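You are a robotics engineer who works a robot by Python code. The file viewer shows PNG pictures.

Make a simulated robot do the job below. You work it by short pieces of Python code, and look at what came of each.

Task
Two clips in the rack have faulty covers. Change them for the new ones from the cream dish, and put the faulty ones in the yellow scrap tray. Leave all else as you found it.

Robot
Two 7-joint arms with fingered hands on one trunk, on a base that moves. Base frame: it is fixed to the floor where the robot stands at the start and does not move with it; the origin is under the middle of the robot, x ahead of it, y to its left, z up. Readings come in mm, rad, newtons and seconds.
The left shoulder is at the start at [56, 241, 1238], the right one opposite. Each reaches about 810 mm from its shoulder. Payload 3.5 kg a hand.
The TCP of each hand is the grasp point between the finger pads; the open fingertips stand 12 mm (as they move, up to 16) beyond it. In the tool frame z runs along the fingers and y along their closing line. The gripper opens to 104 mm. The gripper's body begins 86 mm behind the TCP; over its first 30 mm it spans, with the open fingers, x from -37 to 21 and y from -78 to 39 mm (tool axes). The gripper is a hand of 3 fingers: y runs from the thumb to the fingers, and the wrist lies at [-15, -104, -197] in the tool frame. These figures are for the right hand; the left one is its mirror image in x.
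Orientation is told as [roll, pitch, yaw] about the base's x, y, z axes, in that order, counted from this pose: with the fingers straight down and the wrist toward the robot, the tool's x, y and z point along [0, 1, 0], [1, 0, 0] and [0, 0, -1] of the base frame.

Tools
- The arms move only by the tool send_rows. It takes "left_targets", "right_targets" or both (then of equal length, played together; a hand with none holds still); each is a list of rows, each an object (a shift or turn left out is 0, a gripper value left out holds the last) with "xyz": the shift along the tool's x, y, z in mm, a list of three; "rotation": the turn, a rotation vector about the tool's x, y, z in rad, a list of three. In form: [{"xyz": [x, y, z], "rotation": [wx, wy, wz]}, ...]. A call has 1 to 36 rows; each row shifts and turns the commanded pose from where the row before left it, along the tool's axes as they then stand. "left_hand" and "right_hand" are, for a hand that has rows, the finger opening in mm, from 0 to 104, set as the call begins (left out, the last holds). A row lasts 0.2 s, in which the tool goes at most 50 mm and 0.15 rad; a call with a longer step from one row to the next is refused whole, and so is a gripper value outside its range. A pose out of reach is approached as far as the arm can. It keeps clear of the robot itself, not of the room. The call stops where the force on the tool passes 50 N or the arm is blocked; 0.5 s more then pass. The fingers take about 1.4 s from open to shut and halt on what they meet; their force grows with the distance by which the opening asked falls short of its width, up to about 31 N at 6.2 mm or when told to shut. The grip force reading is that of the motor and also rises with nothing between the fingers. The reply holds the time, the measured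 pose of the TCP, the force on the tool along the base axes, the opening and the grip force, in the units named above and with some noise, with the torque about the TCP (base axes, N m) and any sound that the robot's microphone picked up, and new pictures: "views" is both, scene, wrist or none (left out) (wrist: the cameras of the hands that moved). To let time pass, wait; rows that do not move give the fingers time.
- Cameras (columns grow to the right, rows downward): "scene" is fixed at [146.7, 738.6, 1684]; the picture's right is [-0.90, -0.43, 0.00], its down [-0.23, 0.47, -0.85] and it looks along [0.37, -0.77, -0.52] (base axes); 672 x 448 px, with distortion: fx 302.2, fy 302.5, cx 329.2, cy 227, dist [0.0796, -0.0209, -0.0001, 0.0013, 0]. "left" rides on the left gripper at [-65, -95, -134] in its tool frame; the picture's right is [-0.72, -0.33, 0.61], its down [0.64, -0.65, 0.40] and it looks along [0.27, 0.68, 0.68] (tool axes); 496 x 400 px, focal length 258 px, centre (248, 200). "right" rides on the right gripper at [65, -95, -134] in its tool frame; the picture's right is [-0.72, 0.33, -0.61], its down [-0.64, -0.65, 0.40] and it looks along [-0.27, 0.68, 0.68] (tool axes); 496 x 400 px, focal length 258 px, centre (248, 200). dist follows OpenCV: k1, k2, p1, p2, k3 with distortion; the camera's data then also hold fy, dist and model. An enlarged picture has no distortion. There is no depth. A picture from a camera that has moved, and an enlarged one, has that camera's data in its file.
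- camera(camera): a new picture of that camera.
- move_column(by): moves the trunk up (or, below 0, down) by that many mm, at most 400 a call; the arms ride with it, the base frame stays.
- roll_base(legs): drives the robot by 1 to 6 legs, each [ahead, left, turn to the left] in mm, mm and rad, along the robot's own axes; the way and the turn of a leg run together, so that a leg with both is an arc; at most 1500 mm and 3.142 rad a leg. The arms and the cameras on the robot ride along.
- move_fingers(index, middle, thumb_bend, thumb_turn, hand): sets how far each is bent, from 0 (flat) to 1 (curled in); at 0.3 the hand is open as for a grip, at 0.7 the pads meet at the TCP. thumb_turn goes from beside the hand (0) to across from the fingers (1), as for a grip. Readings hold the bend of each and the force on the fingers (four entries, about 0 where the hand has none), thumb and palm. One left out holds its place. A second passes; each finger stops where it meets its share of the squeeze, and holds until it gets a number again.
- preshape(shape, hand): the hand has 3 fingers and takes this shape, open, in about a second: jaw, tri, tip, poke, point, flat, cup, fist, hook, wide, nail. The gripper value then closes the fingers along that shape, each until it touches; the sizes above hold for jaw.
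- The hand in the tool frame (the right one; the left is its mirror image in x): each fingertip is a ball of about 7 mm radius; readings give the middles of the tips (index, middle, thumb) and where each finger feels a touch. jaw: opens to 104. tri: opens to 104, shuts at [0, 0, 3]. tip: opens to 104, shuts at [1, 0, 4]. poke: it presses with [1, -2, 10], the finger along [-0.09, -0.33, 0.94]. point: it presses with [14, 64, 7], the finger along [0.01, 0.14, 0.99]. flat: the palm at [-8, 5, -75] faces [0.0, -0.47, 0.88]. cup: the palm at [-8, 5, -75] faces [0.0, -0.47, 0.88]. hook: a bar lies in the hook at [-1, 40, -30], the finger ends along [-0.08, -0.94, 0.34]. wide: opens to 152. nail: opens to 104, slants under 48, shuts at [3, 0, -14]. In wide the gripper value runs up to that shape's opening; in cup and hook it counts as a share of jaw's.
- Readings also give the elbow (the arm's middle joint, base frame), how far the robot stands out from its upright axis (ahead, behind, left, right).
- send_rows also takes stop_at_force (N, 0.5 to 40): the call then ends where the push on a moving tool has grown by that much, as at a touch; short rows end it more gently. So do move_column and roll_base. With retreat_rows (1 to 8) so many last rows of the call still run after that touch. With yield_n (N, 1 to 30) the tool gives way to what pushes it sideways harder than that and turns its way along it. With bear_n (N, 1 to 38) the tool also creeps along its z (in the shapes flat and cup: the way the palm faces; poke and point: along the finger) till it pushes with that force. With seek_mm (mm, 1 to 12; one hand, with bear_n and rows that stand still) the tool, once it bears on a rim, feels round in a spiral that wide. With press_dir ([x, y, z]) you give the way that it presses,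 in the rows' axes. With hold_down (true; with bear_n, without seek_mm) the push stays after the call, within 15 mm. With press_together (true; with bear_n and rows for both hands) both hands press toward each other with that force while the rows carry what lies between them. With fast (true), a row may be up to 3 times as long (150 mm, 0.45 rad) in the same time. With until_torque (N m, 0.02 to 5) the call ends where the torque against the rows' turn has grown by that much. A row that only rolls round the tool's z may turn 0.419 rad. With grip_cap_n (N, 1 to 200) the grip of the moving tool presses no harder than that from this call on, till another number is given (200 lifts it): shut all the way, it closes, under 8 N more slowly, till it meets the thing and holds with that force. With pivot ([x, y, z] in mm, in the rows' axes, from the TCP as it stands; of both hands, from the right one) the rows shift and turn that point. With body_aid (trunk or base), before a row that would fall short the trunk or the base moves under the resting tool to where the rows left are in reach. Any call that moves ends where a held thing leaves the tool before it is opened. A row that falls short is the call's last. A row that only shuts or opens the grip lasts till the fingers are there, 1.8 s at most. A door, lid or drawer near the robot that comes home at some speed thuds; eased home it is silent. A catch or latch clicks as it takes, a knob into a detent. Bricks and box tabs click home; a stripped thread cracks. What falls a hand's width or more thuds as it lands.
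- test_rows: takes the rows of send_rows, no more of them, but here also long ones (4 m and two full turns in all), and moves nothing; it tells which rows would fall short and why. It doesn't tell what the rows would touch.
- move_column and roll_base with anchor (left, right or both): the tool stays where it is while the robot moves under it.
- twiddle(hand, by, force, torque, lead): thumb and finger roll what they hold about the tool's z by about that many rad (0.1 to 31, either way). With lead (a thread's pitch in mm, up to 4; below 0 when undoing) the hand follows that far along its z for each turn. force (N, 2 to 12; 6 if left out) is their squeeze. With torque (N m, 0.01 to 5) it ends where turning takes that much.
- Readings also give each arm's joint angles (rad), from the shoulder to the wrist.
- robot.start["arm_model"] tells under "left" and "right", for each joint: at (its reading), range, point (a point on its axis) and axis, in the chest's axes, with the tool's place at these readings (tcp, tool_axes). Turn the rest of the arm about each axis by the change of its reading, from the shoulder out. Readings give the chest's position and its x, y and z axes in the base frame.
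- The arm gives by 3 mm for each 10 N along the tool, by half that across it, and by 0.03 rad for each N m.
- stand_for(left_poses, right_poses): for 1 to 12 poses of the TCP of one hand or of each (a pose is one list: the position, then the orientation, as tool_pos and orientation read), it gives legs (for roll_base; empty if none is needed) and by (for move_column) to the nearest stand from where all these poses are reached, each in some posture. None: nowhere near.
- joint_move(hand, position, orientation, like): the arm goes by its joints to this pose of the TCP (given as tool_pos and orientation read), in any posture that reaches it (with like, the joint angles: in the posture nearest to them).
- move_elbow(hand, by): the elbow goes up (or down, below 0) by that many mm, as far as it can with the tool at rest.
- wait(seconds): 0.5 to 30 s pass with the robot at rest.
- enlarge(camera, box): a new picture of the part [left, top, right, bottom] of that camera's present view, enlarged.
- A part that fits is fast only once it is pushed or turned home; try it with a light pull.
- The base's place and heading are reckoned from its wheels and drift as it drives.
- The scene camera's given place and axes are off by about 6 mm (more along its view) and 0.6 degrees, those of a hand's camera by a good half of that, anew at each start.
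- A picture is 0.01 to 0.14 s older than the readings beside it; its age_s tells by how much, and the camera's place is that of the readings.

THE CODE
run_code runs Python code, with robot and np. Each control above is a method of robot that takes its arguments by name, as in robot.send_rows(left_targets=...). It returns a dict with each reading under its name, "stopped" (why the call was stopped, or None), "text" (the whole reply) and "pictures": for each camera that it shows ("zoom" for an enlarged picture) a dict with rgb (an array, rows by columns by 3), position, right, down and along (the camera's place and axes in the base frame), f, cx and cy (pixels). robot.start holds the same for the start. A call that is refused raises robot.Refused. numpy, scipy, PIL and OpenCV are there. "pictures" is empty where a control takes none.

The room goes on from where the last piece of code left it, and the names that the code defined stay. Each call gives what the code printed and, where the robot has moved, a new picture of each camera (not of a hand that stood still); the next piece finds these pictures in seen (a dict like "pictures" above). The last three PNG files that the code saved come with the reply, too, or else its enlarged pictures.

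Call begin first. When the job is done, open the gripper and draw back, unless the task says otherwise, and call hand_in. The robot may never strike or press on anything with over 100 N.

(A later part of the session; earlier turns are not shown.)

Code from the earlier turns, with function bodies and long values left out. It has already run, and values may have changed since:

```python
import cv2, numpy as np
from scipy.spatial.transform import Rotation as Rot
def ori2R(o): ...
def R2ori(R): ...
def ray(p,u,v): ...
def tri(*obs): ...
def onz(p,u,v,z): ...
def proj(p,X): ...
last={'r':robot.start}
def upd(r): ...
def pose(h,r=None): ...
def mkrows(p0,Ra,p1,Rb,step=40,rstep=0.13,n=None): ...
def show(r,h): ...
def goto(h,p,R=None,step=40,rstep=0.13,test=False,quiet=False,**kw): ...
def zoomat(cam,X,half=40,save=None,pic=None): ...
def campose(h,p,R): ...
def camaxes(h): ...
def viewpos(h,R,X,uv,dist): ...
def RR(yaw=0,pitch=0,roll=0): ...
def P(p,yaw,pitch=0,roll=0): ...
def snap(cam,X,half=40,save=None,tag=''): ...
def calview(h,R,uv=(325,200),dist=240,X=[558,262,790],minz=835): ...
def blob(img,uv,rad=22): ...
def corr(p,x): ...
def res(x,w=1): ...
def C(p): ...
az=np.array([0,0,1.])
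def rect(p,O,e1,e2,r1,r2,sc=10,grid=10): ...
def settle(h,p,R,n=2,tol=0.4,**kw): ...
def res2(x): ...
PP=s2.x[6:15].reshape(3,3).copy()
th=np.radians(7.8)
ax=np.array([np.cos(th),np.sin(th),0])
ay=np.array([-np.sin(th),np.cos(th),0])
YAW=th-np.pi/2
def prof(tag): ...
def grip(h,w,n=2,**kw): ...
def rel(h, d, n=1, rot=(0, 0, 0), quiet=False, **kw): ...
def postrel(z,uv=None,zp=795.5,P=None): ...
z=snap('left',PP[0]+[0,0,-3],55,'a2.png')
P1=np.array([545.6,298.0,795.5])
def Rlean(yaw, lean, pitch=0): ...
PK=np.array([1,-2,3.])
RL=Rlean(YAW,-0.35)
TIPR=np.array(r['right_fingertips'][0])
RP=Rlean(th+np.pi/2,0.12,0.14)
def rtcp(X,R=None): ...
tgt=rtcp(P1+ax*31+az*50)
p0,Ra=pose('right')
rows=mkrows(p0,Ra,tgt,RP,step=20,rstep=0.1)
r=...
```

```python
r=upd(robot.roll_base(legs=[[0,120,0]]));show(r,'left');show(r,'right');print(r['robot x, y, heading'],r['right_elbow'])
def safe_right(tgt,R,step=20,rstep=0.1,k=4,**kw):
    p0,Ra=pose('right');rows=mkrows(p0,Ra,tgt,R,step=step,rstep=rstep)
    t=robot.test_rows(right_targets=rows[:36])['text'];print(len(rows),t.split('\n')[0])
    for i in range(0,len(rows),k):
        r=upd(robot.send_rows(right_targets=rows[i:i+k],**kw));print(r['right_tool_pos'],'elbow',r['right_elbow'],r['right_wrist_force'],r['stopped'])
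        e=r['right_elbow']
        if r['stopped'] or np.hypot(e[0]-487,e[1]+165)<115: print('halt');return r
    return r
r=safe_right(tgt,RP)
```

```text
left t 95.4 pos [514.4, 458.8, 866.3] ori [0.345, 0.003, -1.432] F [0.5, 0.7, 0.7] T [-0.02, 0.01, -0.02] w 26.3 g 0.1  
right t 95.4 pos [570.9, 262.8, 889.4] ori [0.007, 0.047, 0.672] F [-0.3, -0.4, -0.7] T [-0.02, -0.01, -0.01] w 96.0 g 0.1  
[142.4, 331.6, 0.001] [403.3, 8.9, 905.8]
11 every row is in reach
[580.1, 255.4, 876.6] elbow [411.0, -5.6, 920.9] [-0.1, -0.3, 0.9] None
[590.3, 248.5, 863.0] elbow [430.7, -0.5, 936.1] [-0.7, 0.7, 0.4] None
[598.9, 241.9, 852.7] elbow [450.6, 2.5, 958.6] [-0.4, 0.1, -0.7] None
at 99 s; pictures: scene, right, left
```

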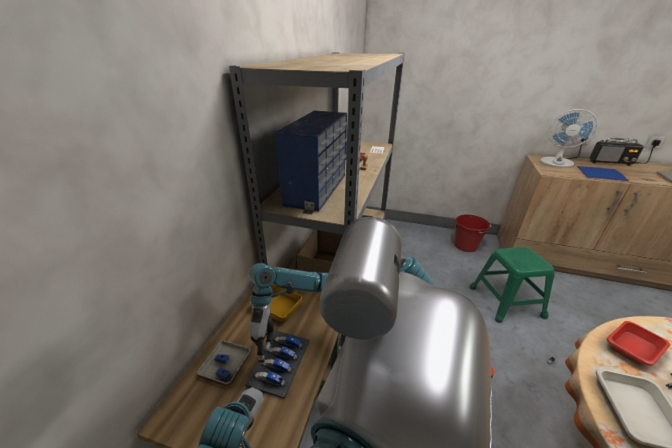

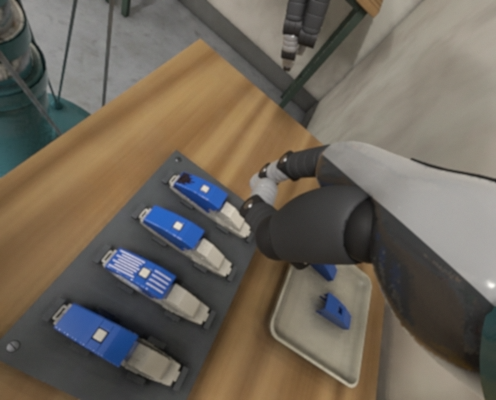

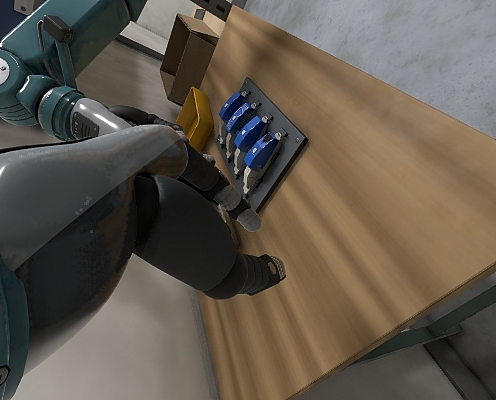

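```python
goto('left',P1+ax*80+ay*90+az*45,RR(YAW,-0.1))
r=upd(robot.wait(seconds=0.5));print(r['robot x, y, heading'])
def rtip(r=None):
    r=r or last['r'];p,R=pose('right',r);return p+R@np.array(r['right_fingertips'][0])
zl=snap('left',P1+ax*15+az*20,55,'a1.png')
zr=snap('right',P1+ax*15+az*15,50,'a2.png')
print(rtip(),proj(C(zl),rtip())*2,proj(zr,rtip())*2)
print(proj(C(zl),P1)*2,proj(zr,P1)*2)
```

```text
left t 99.9 pos [614.5, 397.1, 841.2] ori [-0.005, -0.101, -1.435] F [0.2, -0.8, 0.8] T [0.0, 0.0, -0.01] w 26.3 g 0.1  
[142.6, 335.1, 0.001]
view 24  cam at [535.  497.  965.3]
view 25  cam at [ 561.5  161.9 1005. ]
[576.38 301.73 844.95] [285.51 285.2 ] [747.24 359.46]
[691.1  361.21] [342.24 379.77]
at 100 s; pictures: scene, left, a1.png, a2.png
```

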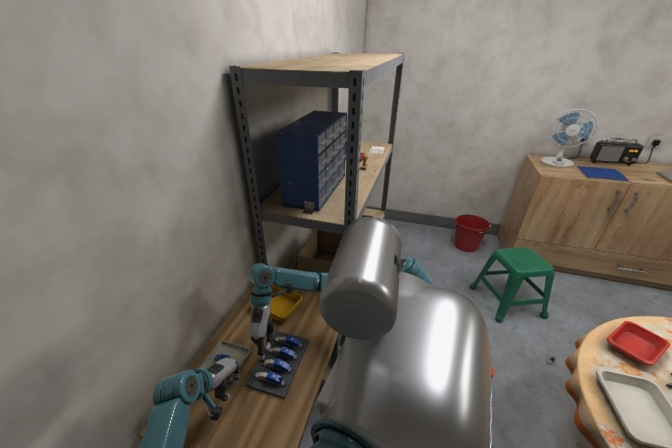

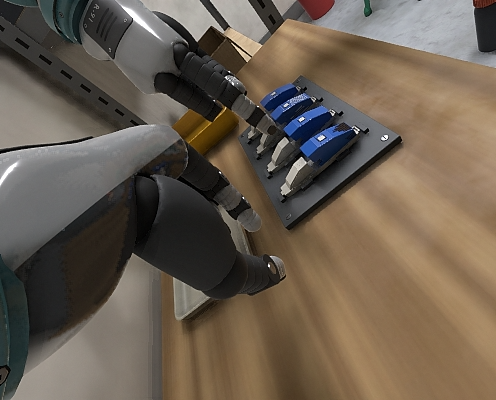

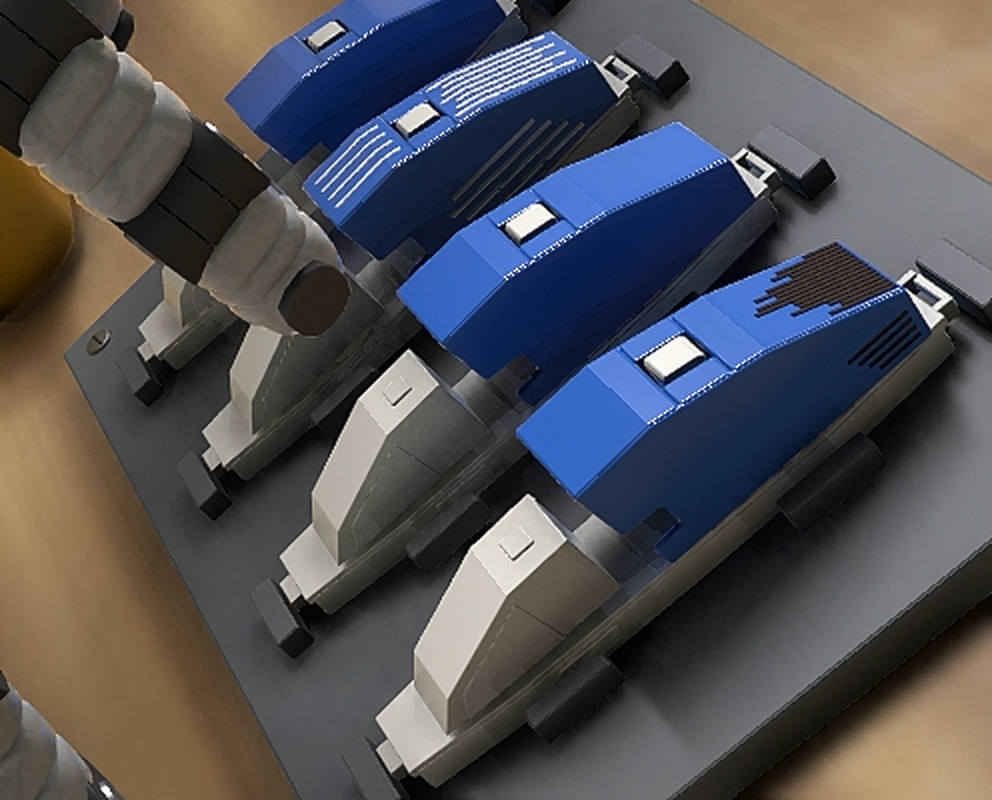

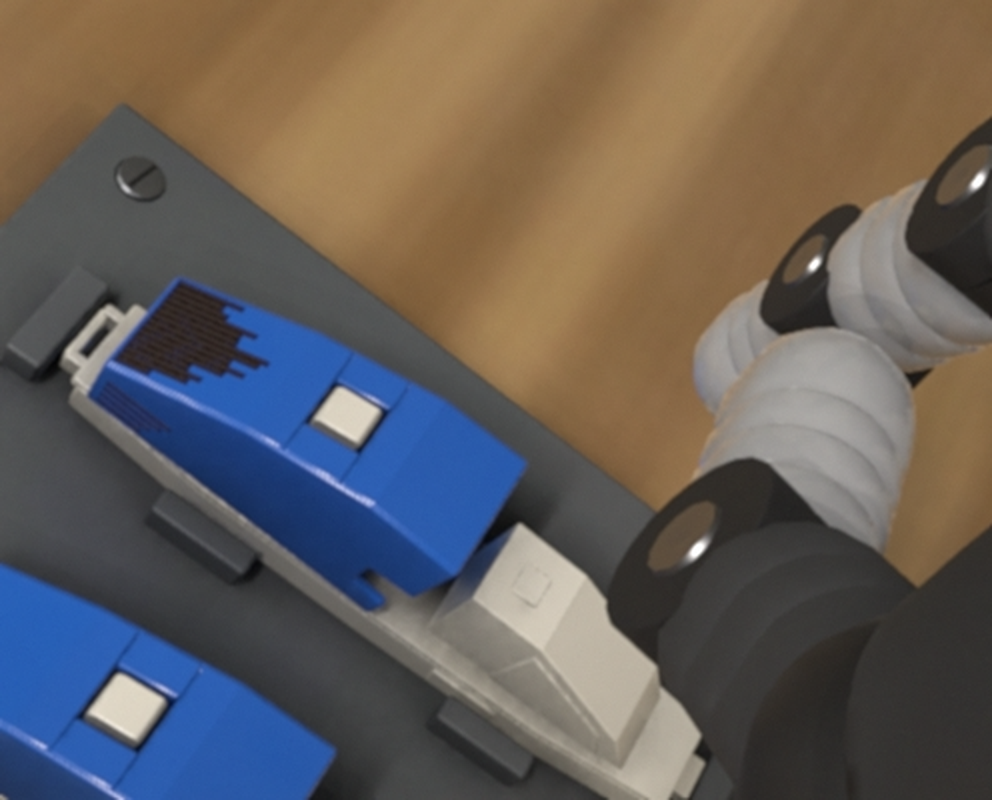

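```python
def T2(a,b): return tri((C(zl),a[0]/2,a[1]/2),(zr,b[0]/2,b[1]/2))
print('post1',T2((673,357),(347,416)));print('post2',T2((528,221),(127,708)))
print('sq',T2((516,542),(533,584)));print('tip',T2((292,283),(742,362)),rtip())
print('cover fl corner',T2((578,496),(526,462)),T2((517,430),(418,592)))
print(onz(C(zl),673/2,357/2,795.5),onz(zr,347/2,416/2,795.5))
```

```text
post1 (array([548.12, 294.85, 795.26]), [0.94, 0.94])
post2 (array([554.2 , 249.14, 795.84]), [0.74, 0.74])
sq (array([578.56, 299.36, 789.18]), [0.9, 0.9])
tip (array([575.96, 301.37, 844.45]), [0.23, 0.23]) [576.38 301.73 844.95]
cover fl corner (array([567.33, 307.19, 796.08]), [1.05, 1.05]) (array([569.56, 285.01, 793.45]), [0.12, 0.12])
[547.17 295.06 795.5 ] [549.08 294.73 795.5 ]
at 100 s; pictures: none, as the robot has not moved
```

```python
P1=np.array([548.0,294.9,795.3]);SQ=np.array([578.6,299.3,789.2])
TIPR=np.array(last['r']['right_fingertips'][0])
X=SQ+ax*1.5+az*16
r=goto('right',rtcp(X),RP,step=10,stop_at_force=3);print(rtip(),X)
r=goto('right',rtcp(X-az*4),RP,step=2,stop_at_force=3);print(rtip(),X)
zl=snap('left',SQ+az*8,34,'a1.png')
zr=snap('right',SQ+az*8,34,'a2.png')
print(rtip(),proj(C(zl),rtip())*2,proj(zr,rtip())*2)
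```

```text
right t 102.4 pos [601.8, 241.0, 813.1] ori [0.125, 0.136, 1.725] F [-0.9, 0.2, -0.1] T [-0.01, -0.02, 0.01] w 96.0 g 0.0  
[579.31 300.87 805.98] [580.09 299.5  805.2 ]
right t 103.3 pos [603.4, 237.2, 809.1] ori [0.116, 0.131, 1.722] F [0.1, 0.8, 0.3] T [0.0, -0.01, 0.0] w 96.0 g 0.1  
[581.08 297.15 802.18] [580.09 299.5  805.2 ]
view 26  cam at [535.  496.9 965.2]
view 27  cam at [565.4 155.9 961.1]
[581.08 297.15 802.18] [470.26 292.12] [537.15 405.23]
at 103 s; pictures: scene, right, a1.png, a2.png
```

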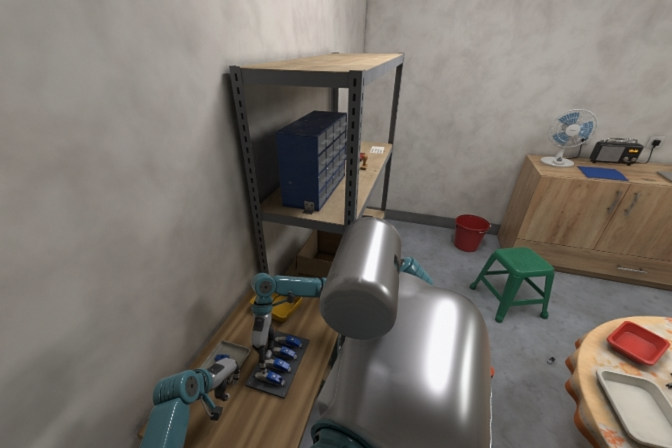

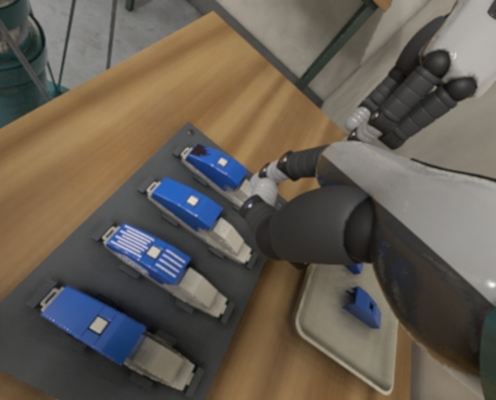

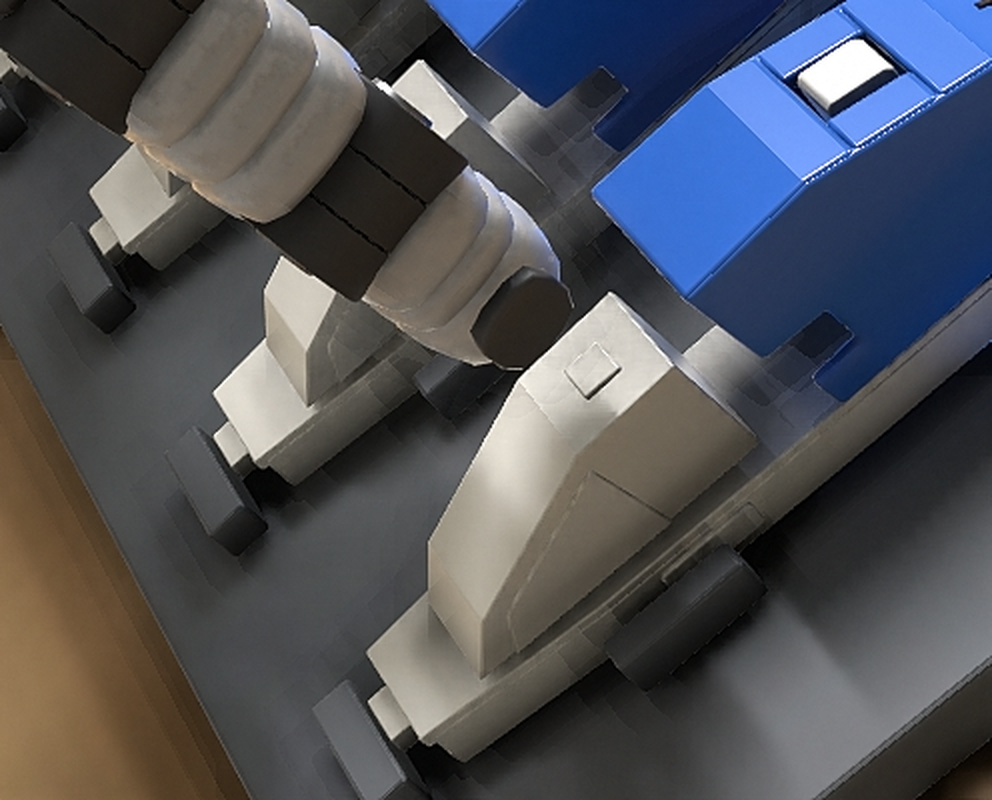

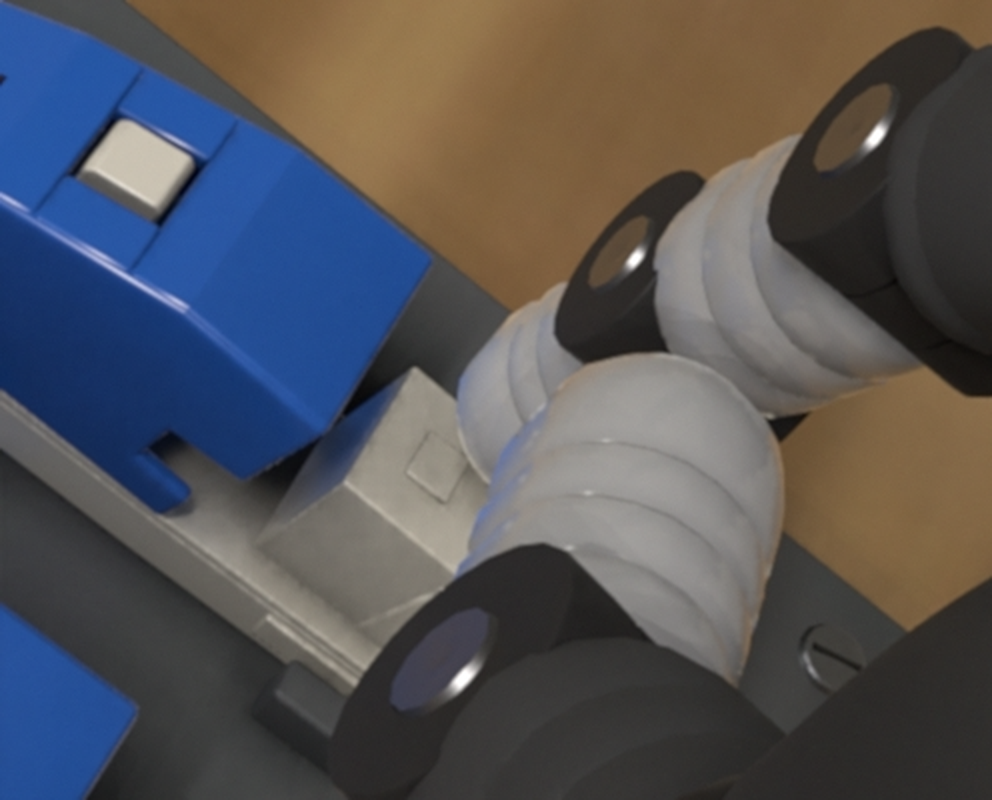

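```python
r=rel('right',-ax*1.2+ay*1.0,2);print(rtip())
r=rel('right',[0,0,-9],9,stop_at_force=3);print(rtip(),r.get('right_touch'))
r=upd(robot.wait(seconds=0.5));print(r['right_mean force'],rtip(),r.get('right_touch'))
zl=snap('left',SQ+az*8,34,'a1.png')
zr=snap('right',SQ+az*8,34,'a2.png')
```

```text
right t 103.8 pos [601.2, 239.8, 808.4] ori [0.116, 0.131, 1.722] F [0.0, 0.3, -0.2] T [-0.01, -0.02, 0.02] w 96.0 g 0.2  
    fingers [0.1, 0.0, 0.1, 0.1, 0.0, 0.0] [[13.1, 63.0, 0.2], [-8.9, -7.1, -57.0], [16.8, 31.1, -27.1]]
[578.88 299.75 801.48]
right t 106.1 pos [602.4, 239.5, 800.5] ori [0.118, 0.129, 1.722] F [-0.8, 0.4, 2.5] T [0.16, 0.08, -0.01] w 96.0 g 0.0  
    fingers [2.3, 0.0, 0.1, 0.1, 0.1, 0.0] [[14.4, 63.4, -0.2], [-8.9, -7.1, -57.0], [16.8, 31.1, -27.1]]
[578.78 299.75 794.22] [[11.1, 67.8, 4.8], None, None]
[0.32, -0.32, 2.0] [578.75 299.81 794.32] [[10.5, 68.7, 4.8], None, None]
view 28  cam at [534.9 496.9 965.3]
view 29  cam at [564.7 157.5 952.5]
at 107 s; pictures: scene, right, a1.png, a2.png
```

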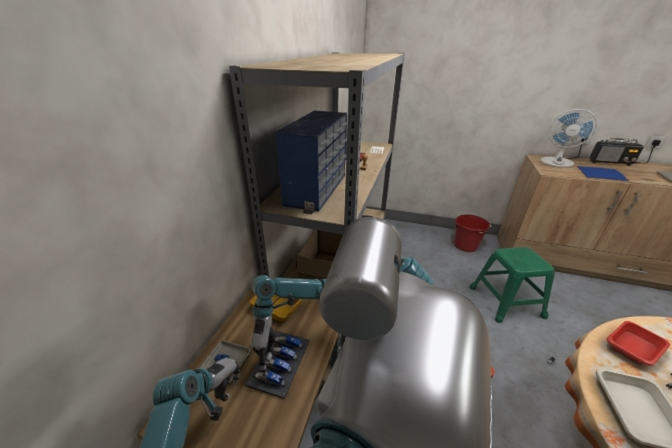

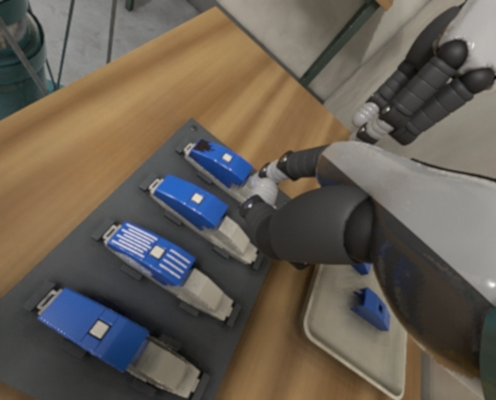

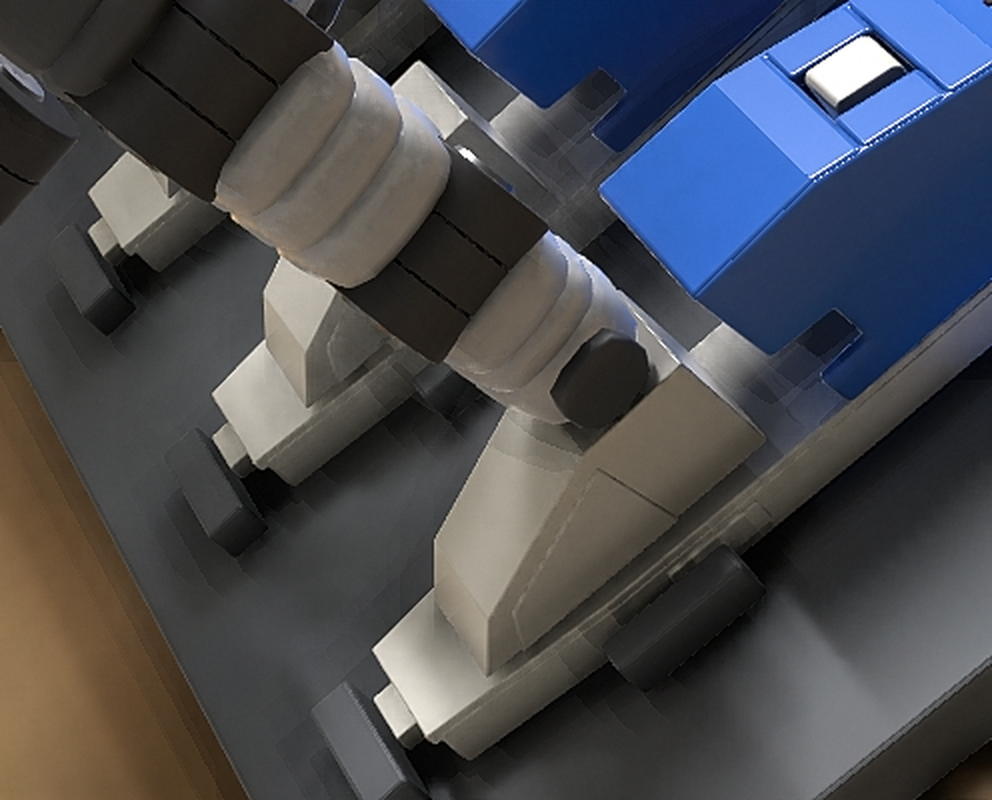

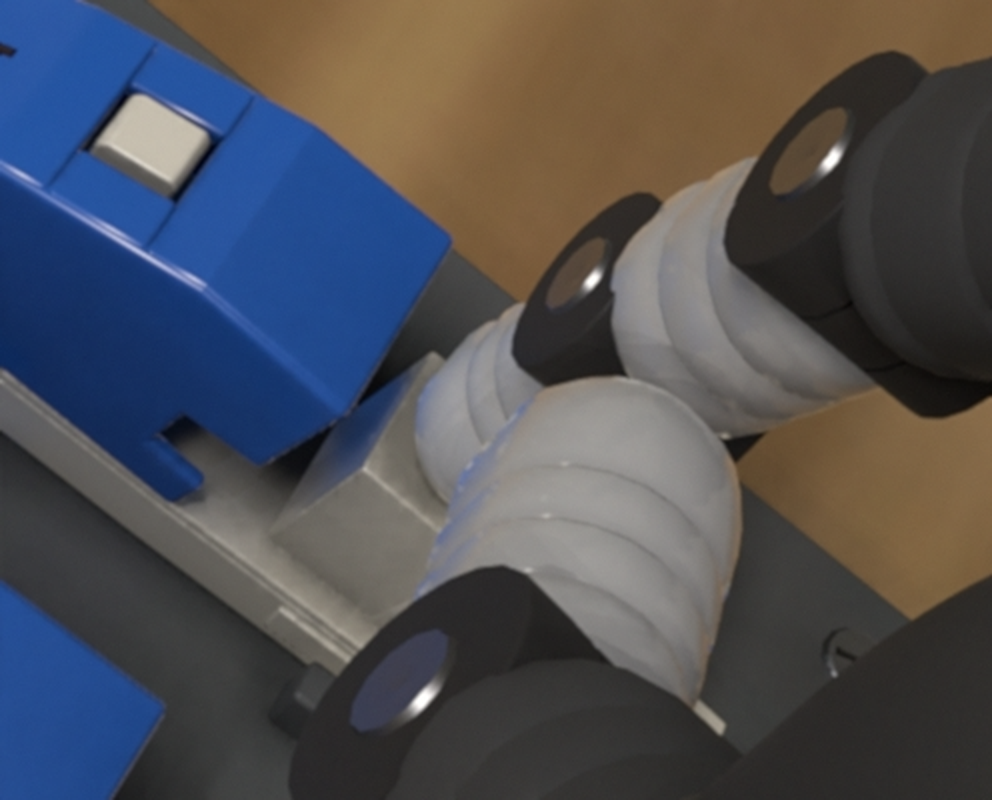

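```python
r=rel('right',[0,0,3],2)
r=rel('right',-ay*3.0+ax*0.7,2);print(rtip())
r=rel('right',[0,0,-6],6,stop_at_force=2.5);print(rtip(),r.get('right_touch'))
def holddown(n,k=6):
    p0,Ra=pose('right')
    r=upd(robot.send_rows(right_targets=[{'xyz':[0,0,0]}]*k,bear_n=n,hold_down=True,press_dir=[float(x) for x in Ra.T@np.array([0,0,-1.])]))
    show(r,'right');print(r['right_finger forces'],r['right_fingertips'],rtip(),r.get('right_touch'),r.get('right_mean force'))
    return r
r=holddown(8)
r=holddown(15)
print(r['text'])
zl=snap('left',SQ+az*8,34,'a1.png')
zr=snap('right',SQ+az*8,34,'a2.png')
```

```text
right t 107.3 pos [601.0, 240.1, 802.3] ori [0.113, 0.136, 1.723] F [1.1, 1.1, -0.7] T [0.0, 0.01, -0.01] w 0.4 g 0.0  
    fingers [0.1, 0.1, 0.0, 0.0, 0.0, 0.2] [[14.3, 62.0, 0.5], [-8.9, -7.1, -57.0], [16.8, 31.1, -27.1]]
right t 108.0 pos [602.2, 236.4, 803.5] ori [0.113, 0.136, 1.723] F [1.2, -0.3, 0.0] T [-0.03, 0.0, 0.0] w 0.4 g 0.0  
    fingers [0.0, 0.0, 0.0, 0.0, 0.0, 0.0] [[14.3, 62.0, 0.5], [-8.9, -7.1, -57.0], [16.8, 31.1, -27.1]]
[578.76 295.1  796.2 ]
right t 109.3 pos [601.6, 237.3, 800.9] ori [0.113, 0.134, 1.723] F [0.3, -0.3, 0.7] T [0.07, 0.0, 0.01] w 0.4 g 0.0 STOP stopped in row 4 (right hand): the force on the tool changed by as much as was asked; the commanded pose now lies on the row's line, as far along as the tool got
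    fingers [0.7, 0.0, 0.1, 0.0, 0.0, 0.1] [[13.7, 63.6, 0.5], [-8.9, -7.1, -57.0], [16.8, 31.1, -27.1]]
[578.51 297.67 793.44] [[12.0, 65.6, 6.1], None, None]
right t 110.7 pos [602.4, 236.8, 800.0] ori [0.114, 0.118, 1.722] F [-0.5, -1.0, 8.6] T [0.47, 0.16, -0.01] w 0.4 g 0.2  
[7.0, 0.0, 0.0, 0.0, 0.0, 0.0] [[13.7, 63.6, 0.5], [-8.9, -7.1, -57.0], [16.8, 31.1, -27.1]] [579.36 297.3  793.57] [[11.0, 68.8, 5.6], None, None] [0.39, -1.0, 6.26]
right t 112.3 pos [602.2, 237.6, 797.7] ori [0.113, 0.102, 1.725] F [0.0, -1.8, 14.9] T [1.02, 0.34, 0.06] w 0.4 g 0.1  
[15.0, 0.0, 0.1, 0.1, 0.1, 0.1] [[13.7, 63.6, 0.5], [-8.9, -7.1, -57.0], [16.8, 31.1, -27.1]] [578.96 298.12 792.27] [[10.9, 69.3, 5.4], None, None] [0.2, -2.11, 13.25]
time_s: 112.3
left_tool_pos: [613.7, 398.3, 841.6]
left_orientation: [-0.001, -0.103, -1.435]
left_wrist_force: [-0.4, 0.0, -0.9]
left_mean force: [-0.21, -0.02, 0.03]
left_torque: [-0.03, 0.03, 0.02]
left_width: 26.3
left_grip_force: 0.0
left_shape: tip
left_bend: [0.6, 0.93, 0.6, 1.0]
left_finger forces: [0.0, 0.0, 0.1, 0.0, 0.0, 0.0]
left_fingertips: [[-1.9, 19.8, 4.3], [8.9, -4.0, -47.1], [-0.3, -21.3, 3.2]]
left_joint angles: [1.162, 0.682, -1.154, 1.803, 1.478, -1.012, -0.515]
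left_elbow: [441.2, 744.6, 1007.0]
right_tool_pos: [602.2, 237.6, 797.7]
right_orientation: [0.113, 0.102, 1.725]
right_wrist_force: [0.0, -1.8, 14.9]
right_mean force: [0.2, -2.11, 13.25]
right_still pressing with: 15
right_torque: [1.02, 0.34, 0.06]
right_width: 0.4
right_grip_force: 0.1
right_shape: point
right_bend: [0.29, 1.0, 0.99, 0.87]
right_finger forces: [15.0, 0.0, 0.1, 0.1, 0.1, 0.1]
right_fingertips: [[13.7, 63.6, 0.5], [-8.9, -7.1, -57.0], [16.8, 31.1, -27.1]]
right_touch: [[10.9, 69.3, 5.4], -, -]
right_joint angles: [0.918, 0.382, -0.74, 1.56, 1.271, -1.639, -0.876]
right_elbow: [432.0, -0.6, 938.0]
right joints allow a turn about the tool's z of: [2.269, -2.269]
trunk travel left (down, up): [-235.0, 519.0]
robot x, y, heading: [142.6, 335.1, 0.001]
stands out: [568.0, 240.0, 483.0, 411.0]
chest position: [205.2, 332.6, 1141.8]
chest axes: [[0.9829, -0.0007, -0.1842], [0.0007, 1.0, 0.0002], [0.1842, -0.0003, 0.9829]]
view 30  cam at [533.7 498.  965.8]
view 31  cam at [565.9 149.8 947.8]
at 112 s; pictures: scene, a1.png, a2.png
```

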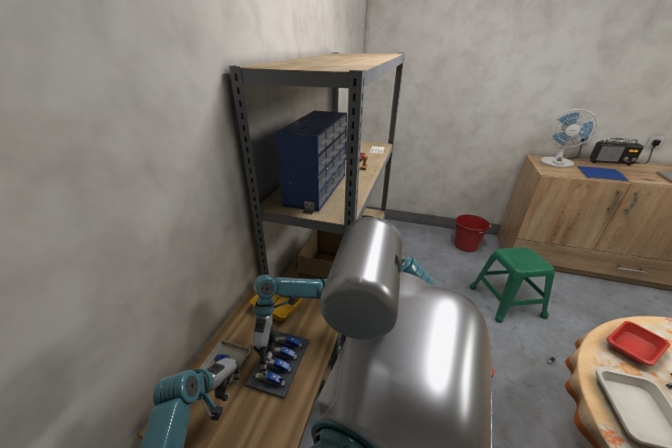

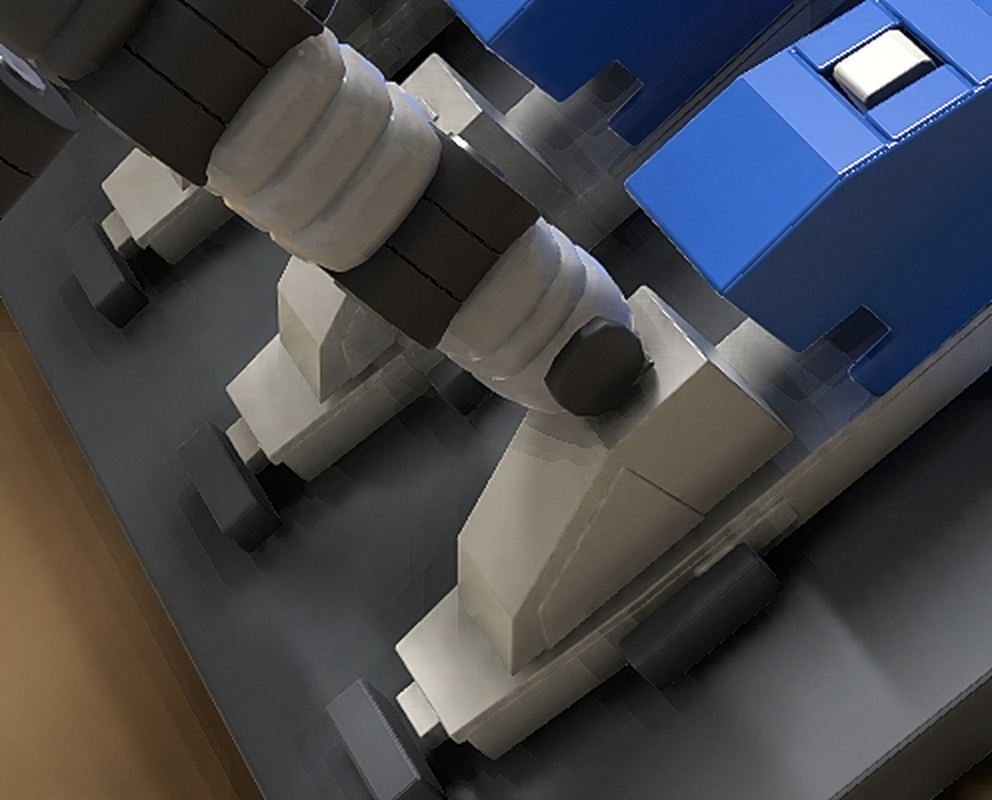

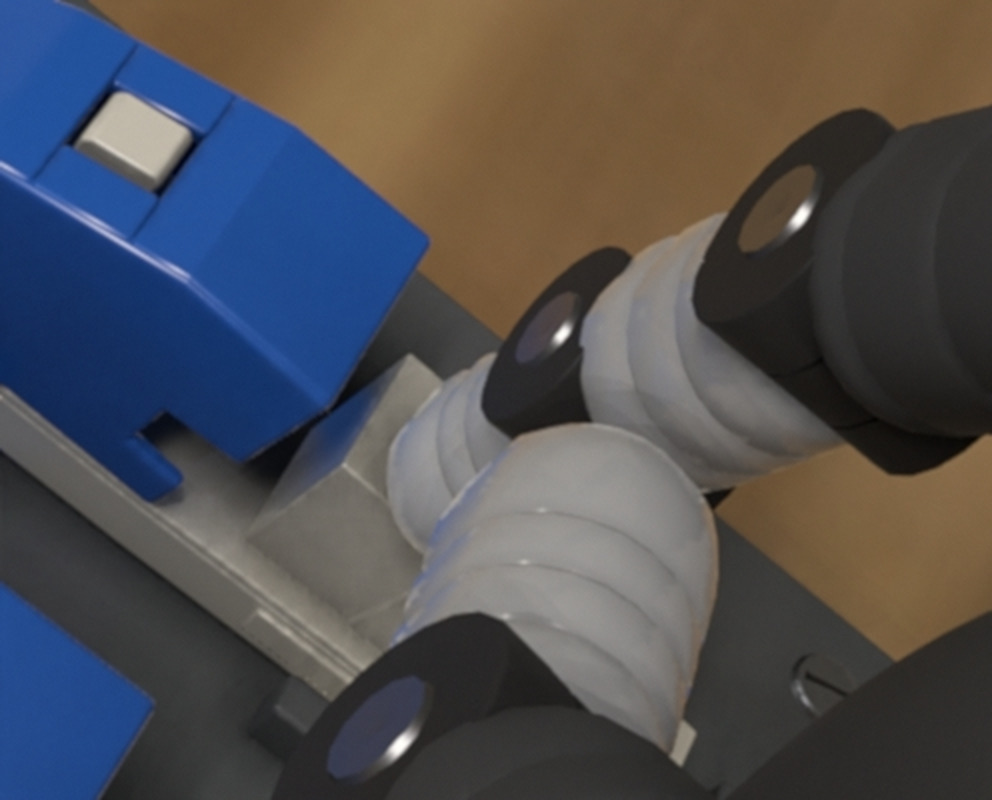

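```python
G=P1+ax*0.5+az*(-5.2)+ay*0.6
goto('left',P1-ax*15+ay*70+az*50,RL,step=25)
r=goto('left',G+az*30-ax*8,RL,step=15,stop_at_force=4)
r=goto('left',G+az*16-ax*2,RL,step=5,stop_at_force=3)
print(r['right_wrist_force'],r['left_fingertips'])
zl=snap('left',P1,50,'a1.png');postrel(zl,P=P1)
zr=snap('right',P1+ax*8,45,'a2.png')
```

```text
left t 113.9 pos [523.8, 362.3, 844.5] ori [0.35, 0.001, -1.436] F [1.2, -1.9, -0.5] T [0.01, -0.02, 0.02] w 26.3 g 0.0  
left t 117.3 pos [539.2, 293.6, 819.2] ori [0.349, 0.002, -1.435] F [0.4, 0.2, -0.1] T [0.01, -0.01, 0.04] w 26.3 g 0.0  
left t 118.6 pos [549.5, 296.8, 807.2] ori [0.351, 0.001, -1.438] F [0.0, -0.9, 0.2] T [-0.01, -0.01, -0.03] w 26.3 g 0.0  
[0.5, -1.4, 16.0] [[-1.9, 19.8, 4.3], [8.9, -4.0, -47.1], [-0.3, -21.3, 3.2]]
view 32  cam at [428.9 375.7 910.8]
Traceback (most recent call last):
  File "code37", line 6, in <module>
    zl=snap('left',P1,50,'a1.png');postrel(zl,P=P1)
                                   ~~~~~~~^^^^^^^^^
  File "code26", line 10, in postrel
    if uv is None: uv=blob(z['rgb'],tuple(int(a) for a in proj(q,P)))[0]
                      ~~~~~~~~~~~~~~~~~~~~~~~~~~~~~~~~~~~~~~~~~~~~~~~^^^
TypeError: 'NoneType' object is not subscriptable
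at 119 s; pictures: scene, left, a1.png
```

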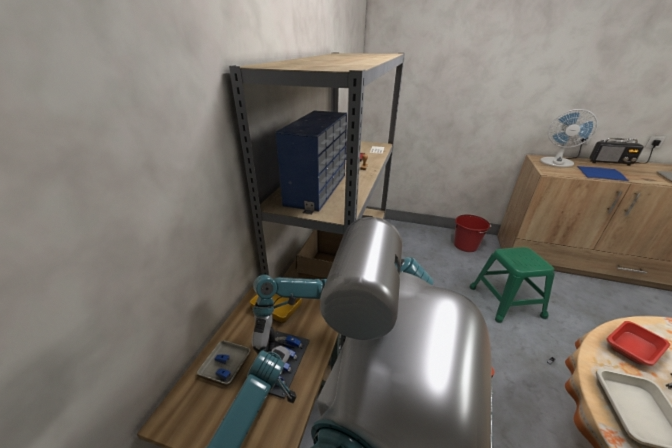

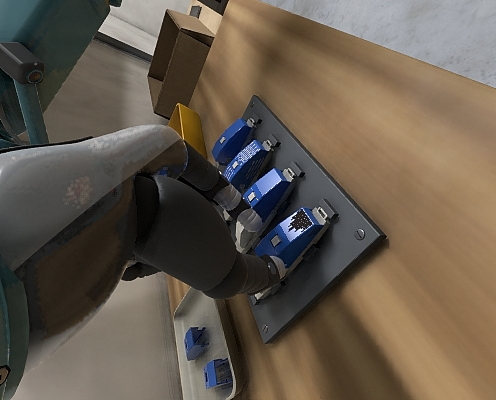

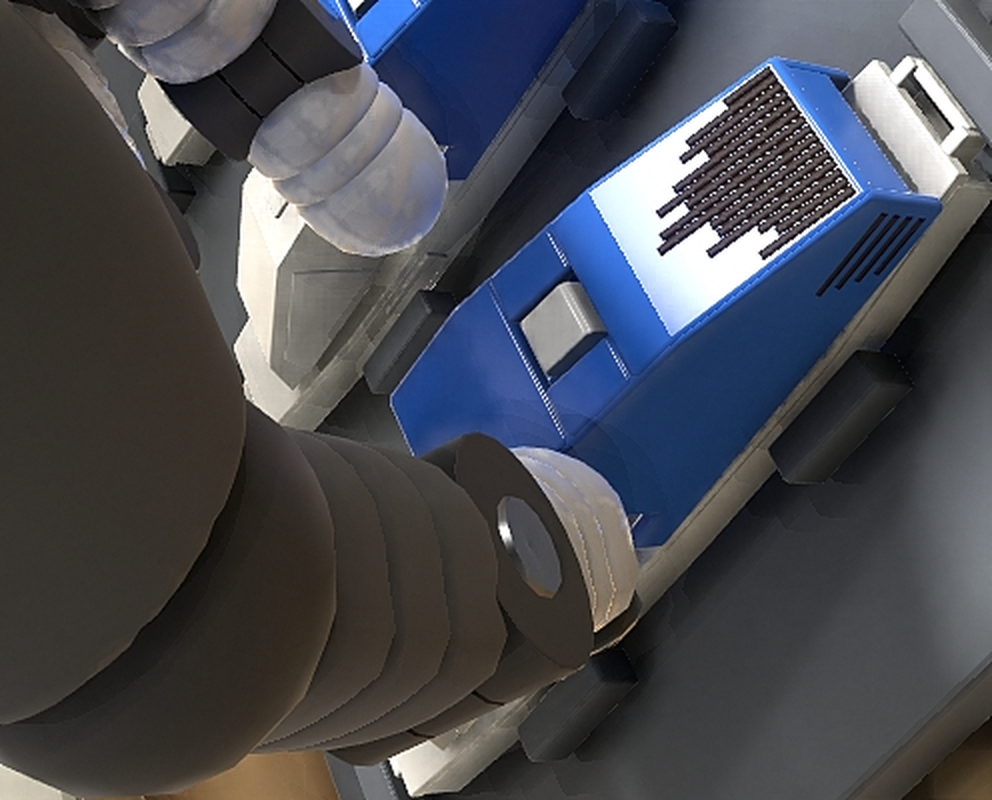

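```python
def err(X):
    p_,R_=pose('left');t=np.array(last['r']['left_fingertips']);m=p_+R_@((t[0]+t[2])/2)
    d=m-X;e=np.array([d@ax,d@ay,d[2]]);print('pinch centre rel. post (a,b,h)',e);return e
Pm=postrel(zl,uv=(556/2,325/2),zp=795.3);e=err(Pm)
r=rel('left',ax*(1.0-e[0])+ay*(0.5-e[1])-az*4,4,stop_at_force=2.5)
zl=snap('left',P1,50,'a1.png');print(proj(C(zl),Pm)*2);err(Pm)
zr=snap('right',P1+ax*8,45,'a2.png')
```

```text
post [542.94 297.45 795.3 ] in tool [-10.12  -1.5    8.97]
pinch centre rel. post (a,b,h) [ 6.67 -0.78  8.  ]
left t 120.1 pos [542.8, 296.0, 803.7] ori [0.351, -0.001, -1.438] F [-0.5, 0.3, -1.0] T [0.0, 0.01, 0.0] w 26.3 g 0.1  
    fingers [0.0, 0.0, 0.1, 0.0, 0.0, 0.0] [[-1.9, 19.8, 4.3], [8.9, -4.0, -47.1], [-0.3, -21.3, 3.2]]
view 33  cam at [423.2 376.9 906.9]
[556.83 329.46]
pinch centre rel. post (a,b,h) [-0.07 -0.67  4.5 ]
view 34  cam at [566.2 151.9 946.8]
at 120 s; pictures: scene, right, left, a1.png, a2.png
```

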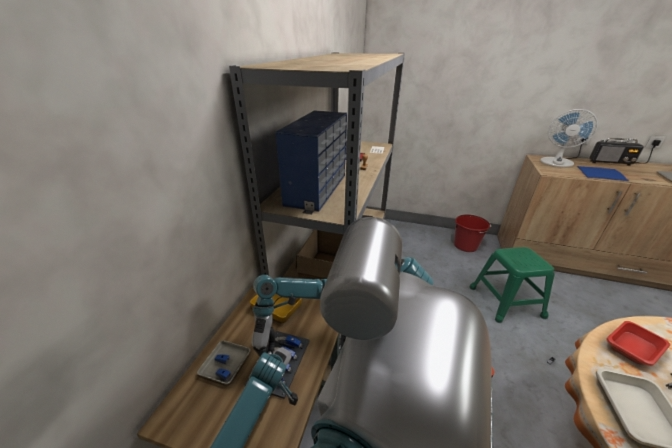

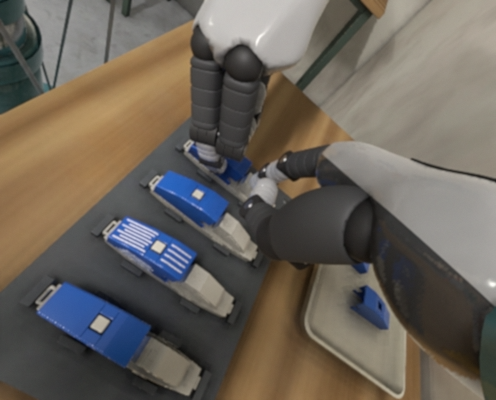

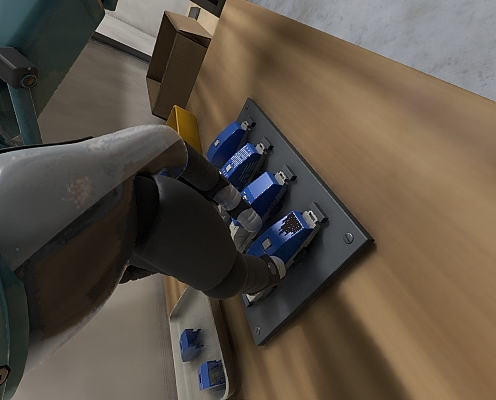

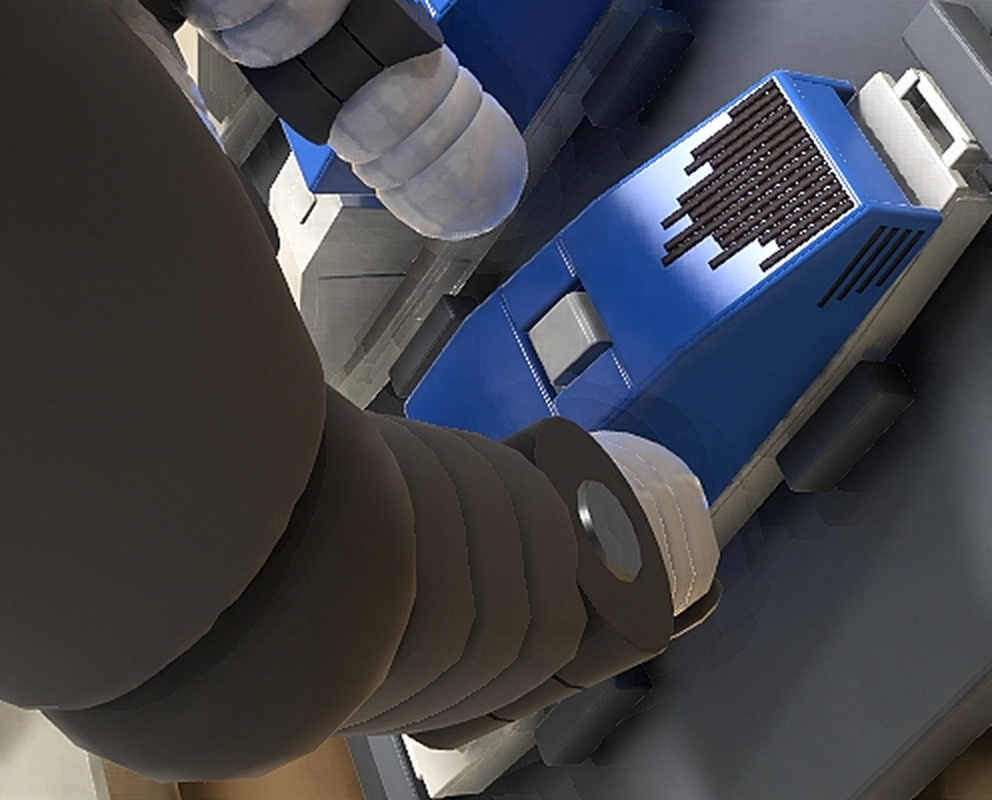

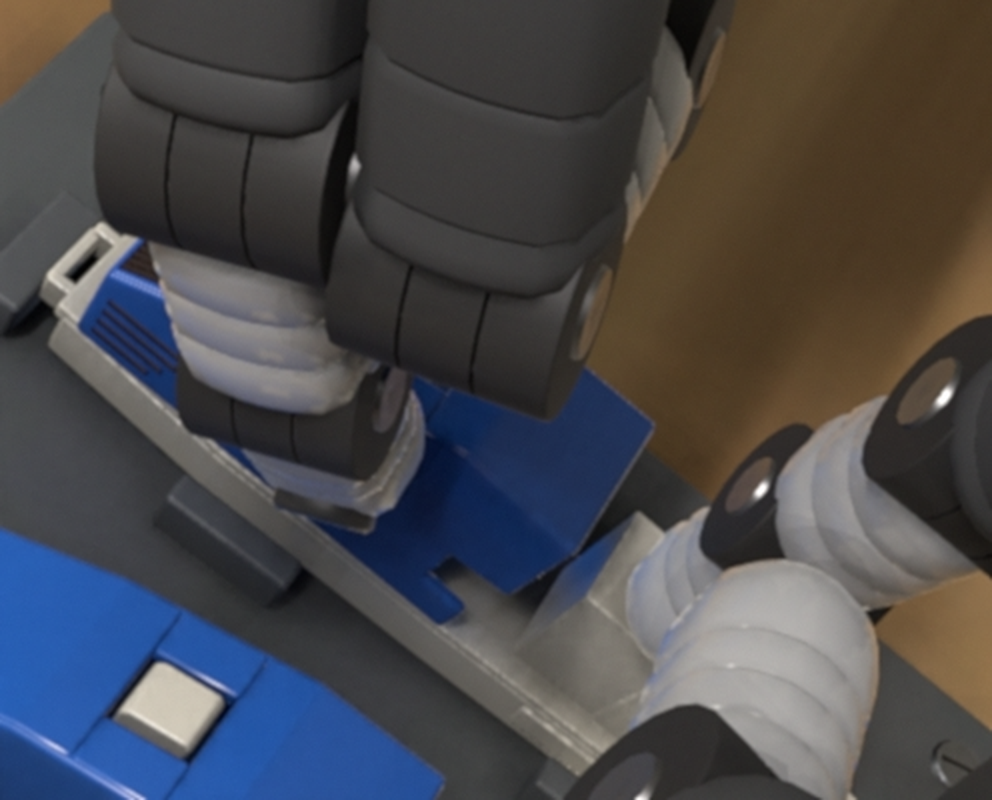

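```python
r=rel('left',ax*2.0+ay*0.6-az*13,8,stop_at_force=2.5);err(Pm)
zl=snap('left',P1,50,'a3.png');print(proj(C(zl),Pm)*2)
r=grip('left',0,4,grip_cap_n=5);show(r,'left');print(r['left_finger forces'],r.get('left_touch'),r['left_fingertips'],r.get('left_mean force'),r.get('right_mean force'))
zl=snap('left',P1,50,'a1.png');print(proj(C(zl),Pm)*2);err(Pm)
zr=snap('right',P1+ax*8,45,'a2.png')
```

```text
left t 122.1 pos [544.6, 298.8, 788.9] ori [0.351, -0.001, -1.438] F [0.8, 0.2, 0.1] T [-0.02, -0.02, 0.01] w 26.3 g 0.0  
    fingers [0.1, 0.0, 0.1, 0.1, 0.1, 0.0] [[-1.9, 19.8, 4.3], [8.9, -4.0, -47.1], [-0.3, -21.3, 3.2]]
pinch centre rel. post (a,b,h) [  2.09   1.86 -10.3 ]
view 35  cam at [424.8 378.1 893.5]
[552.74 319.11]
left t 124.5 pos [544.3, 298.9, 789.5] ori [0.351, -0.001, -1.438] F [1.6, -2.0, -1.0] T [0.01, 0.01, 0.01] w 17.5 g 5.2  
[4.6, 0.0, 0.1, 0.0, 3.1, 0.0] [[-0.3, 10.6, 3.9], None, [0.6, -7.7, 2.7]] [[0.5, 15.3, 4.2], [8.0, -3.4, -56.1], [0.2, -14.4, 2.1]] [0.15, -0.77, -0.07] [0.43, -1.18, 14.61]
view 36  cam at [426.7 377.4 893.8]
[551.2  317.73]
pinch centre rel. post (a,b,h) [ 2.96  0.8  -8.64]
view 37  cam at [566.2 151.9 946.4]
at 125 s; pictures: scene, left, a3.png, a1.png, a2.png
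```

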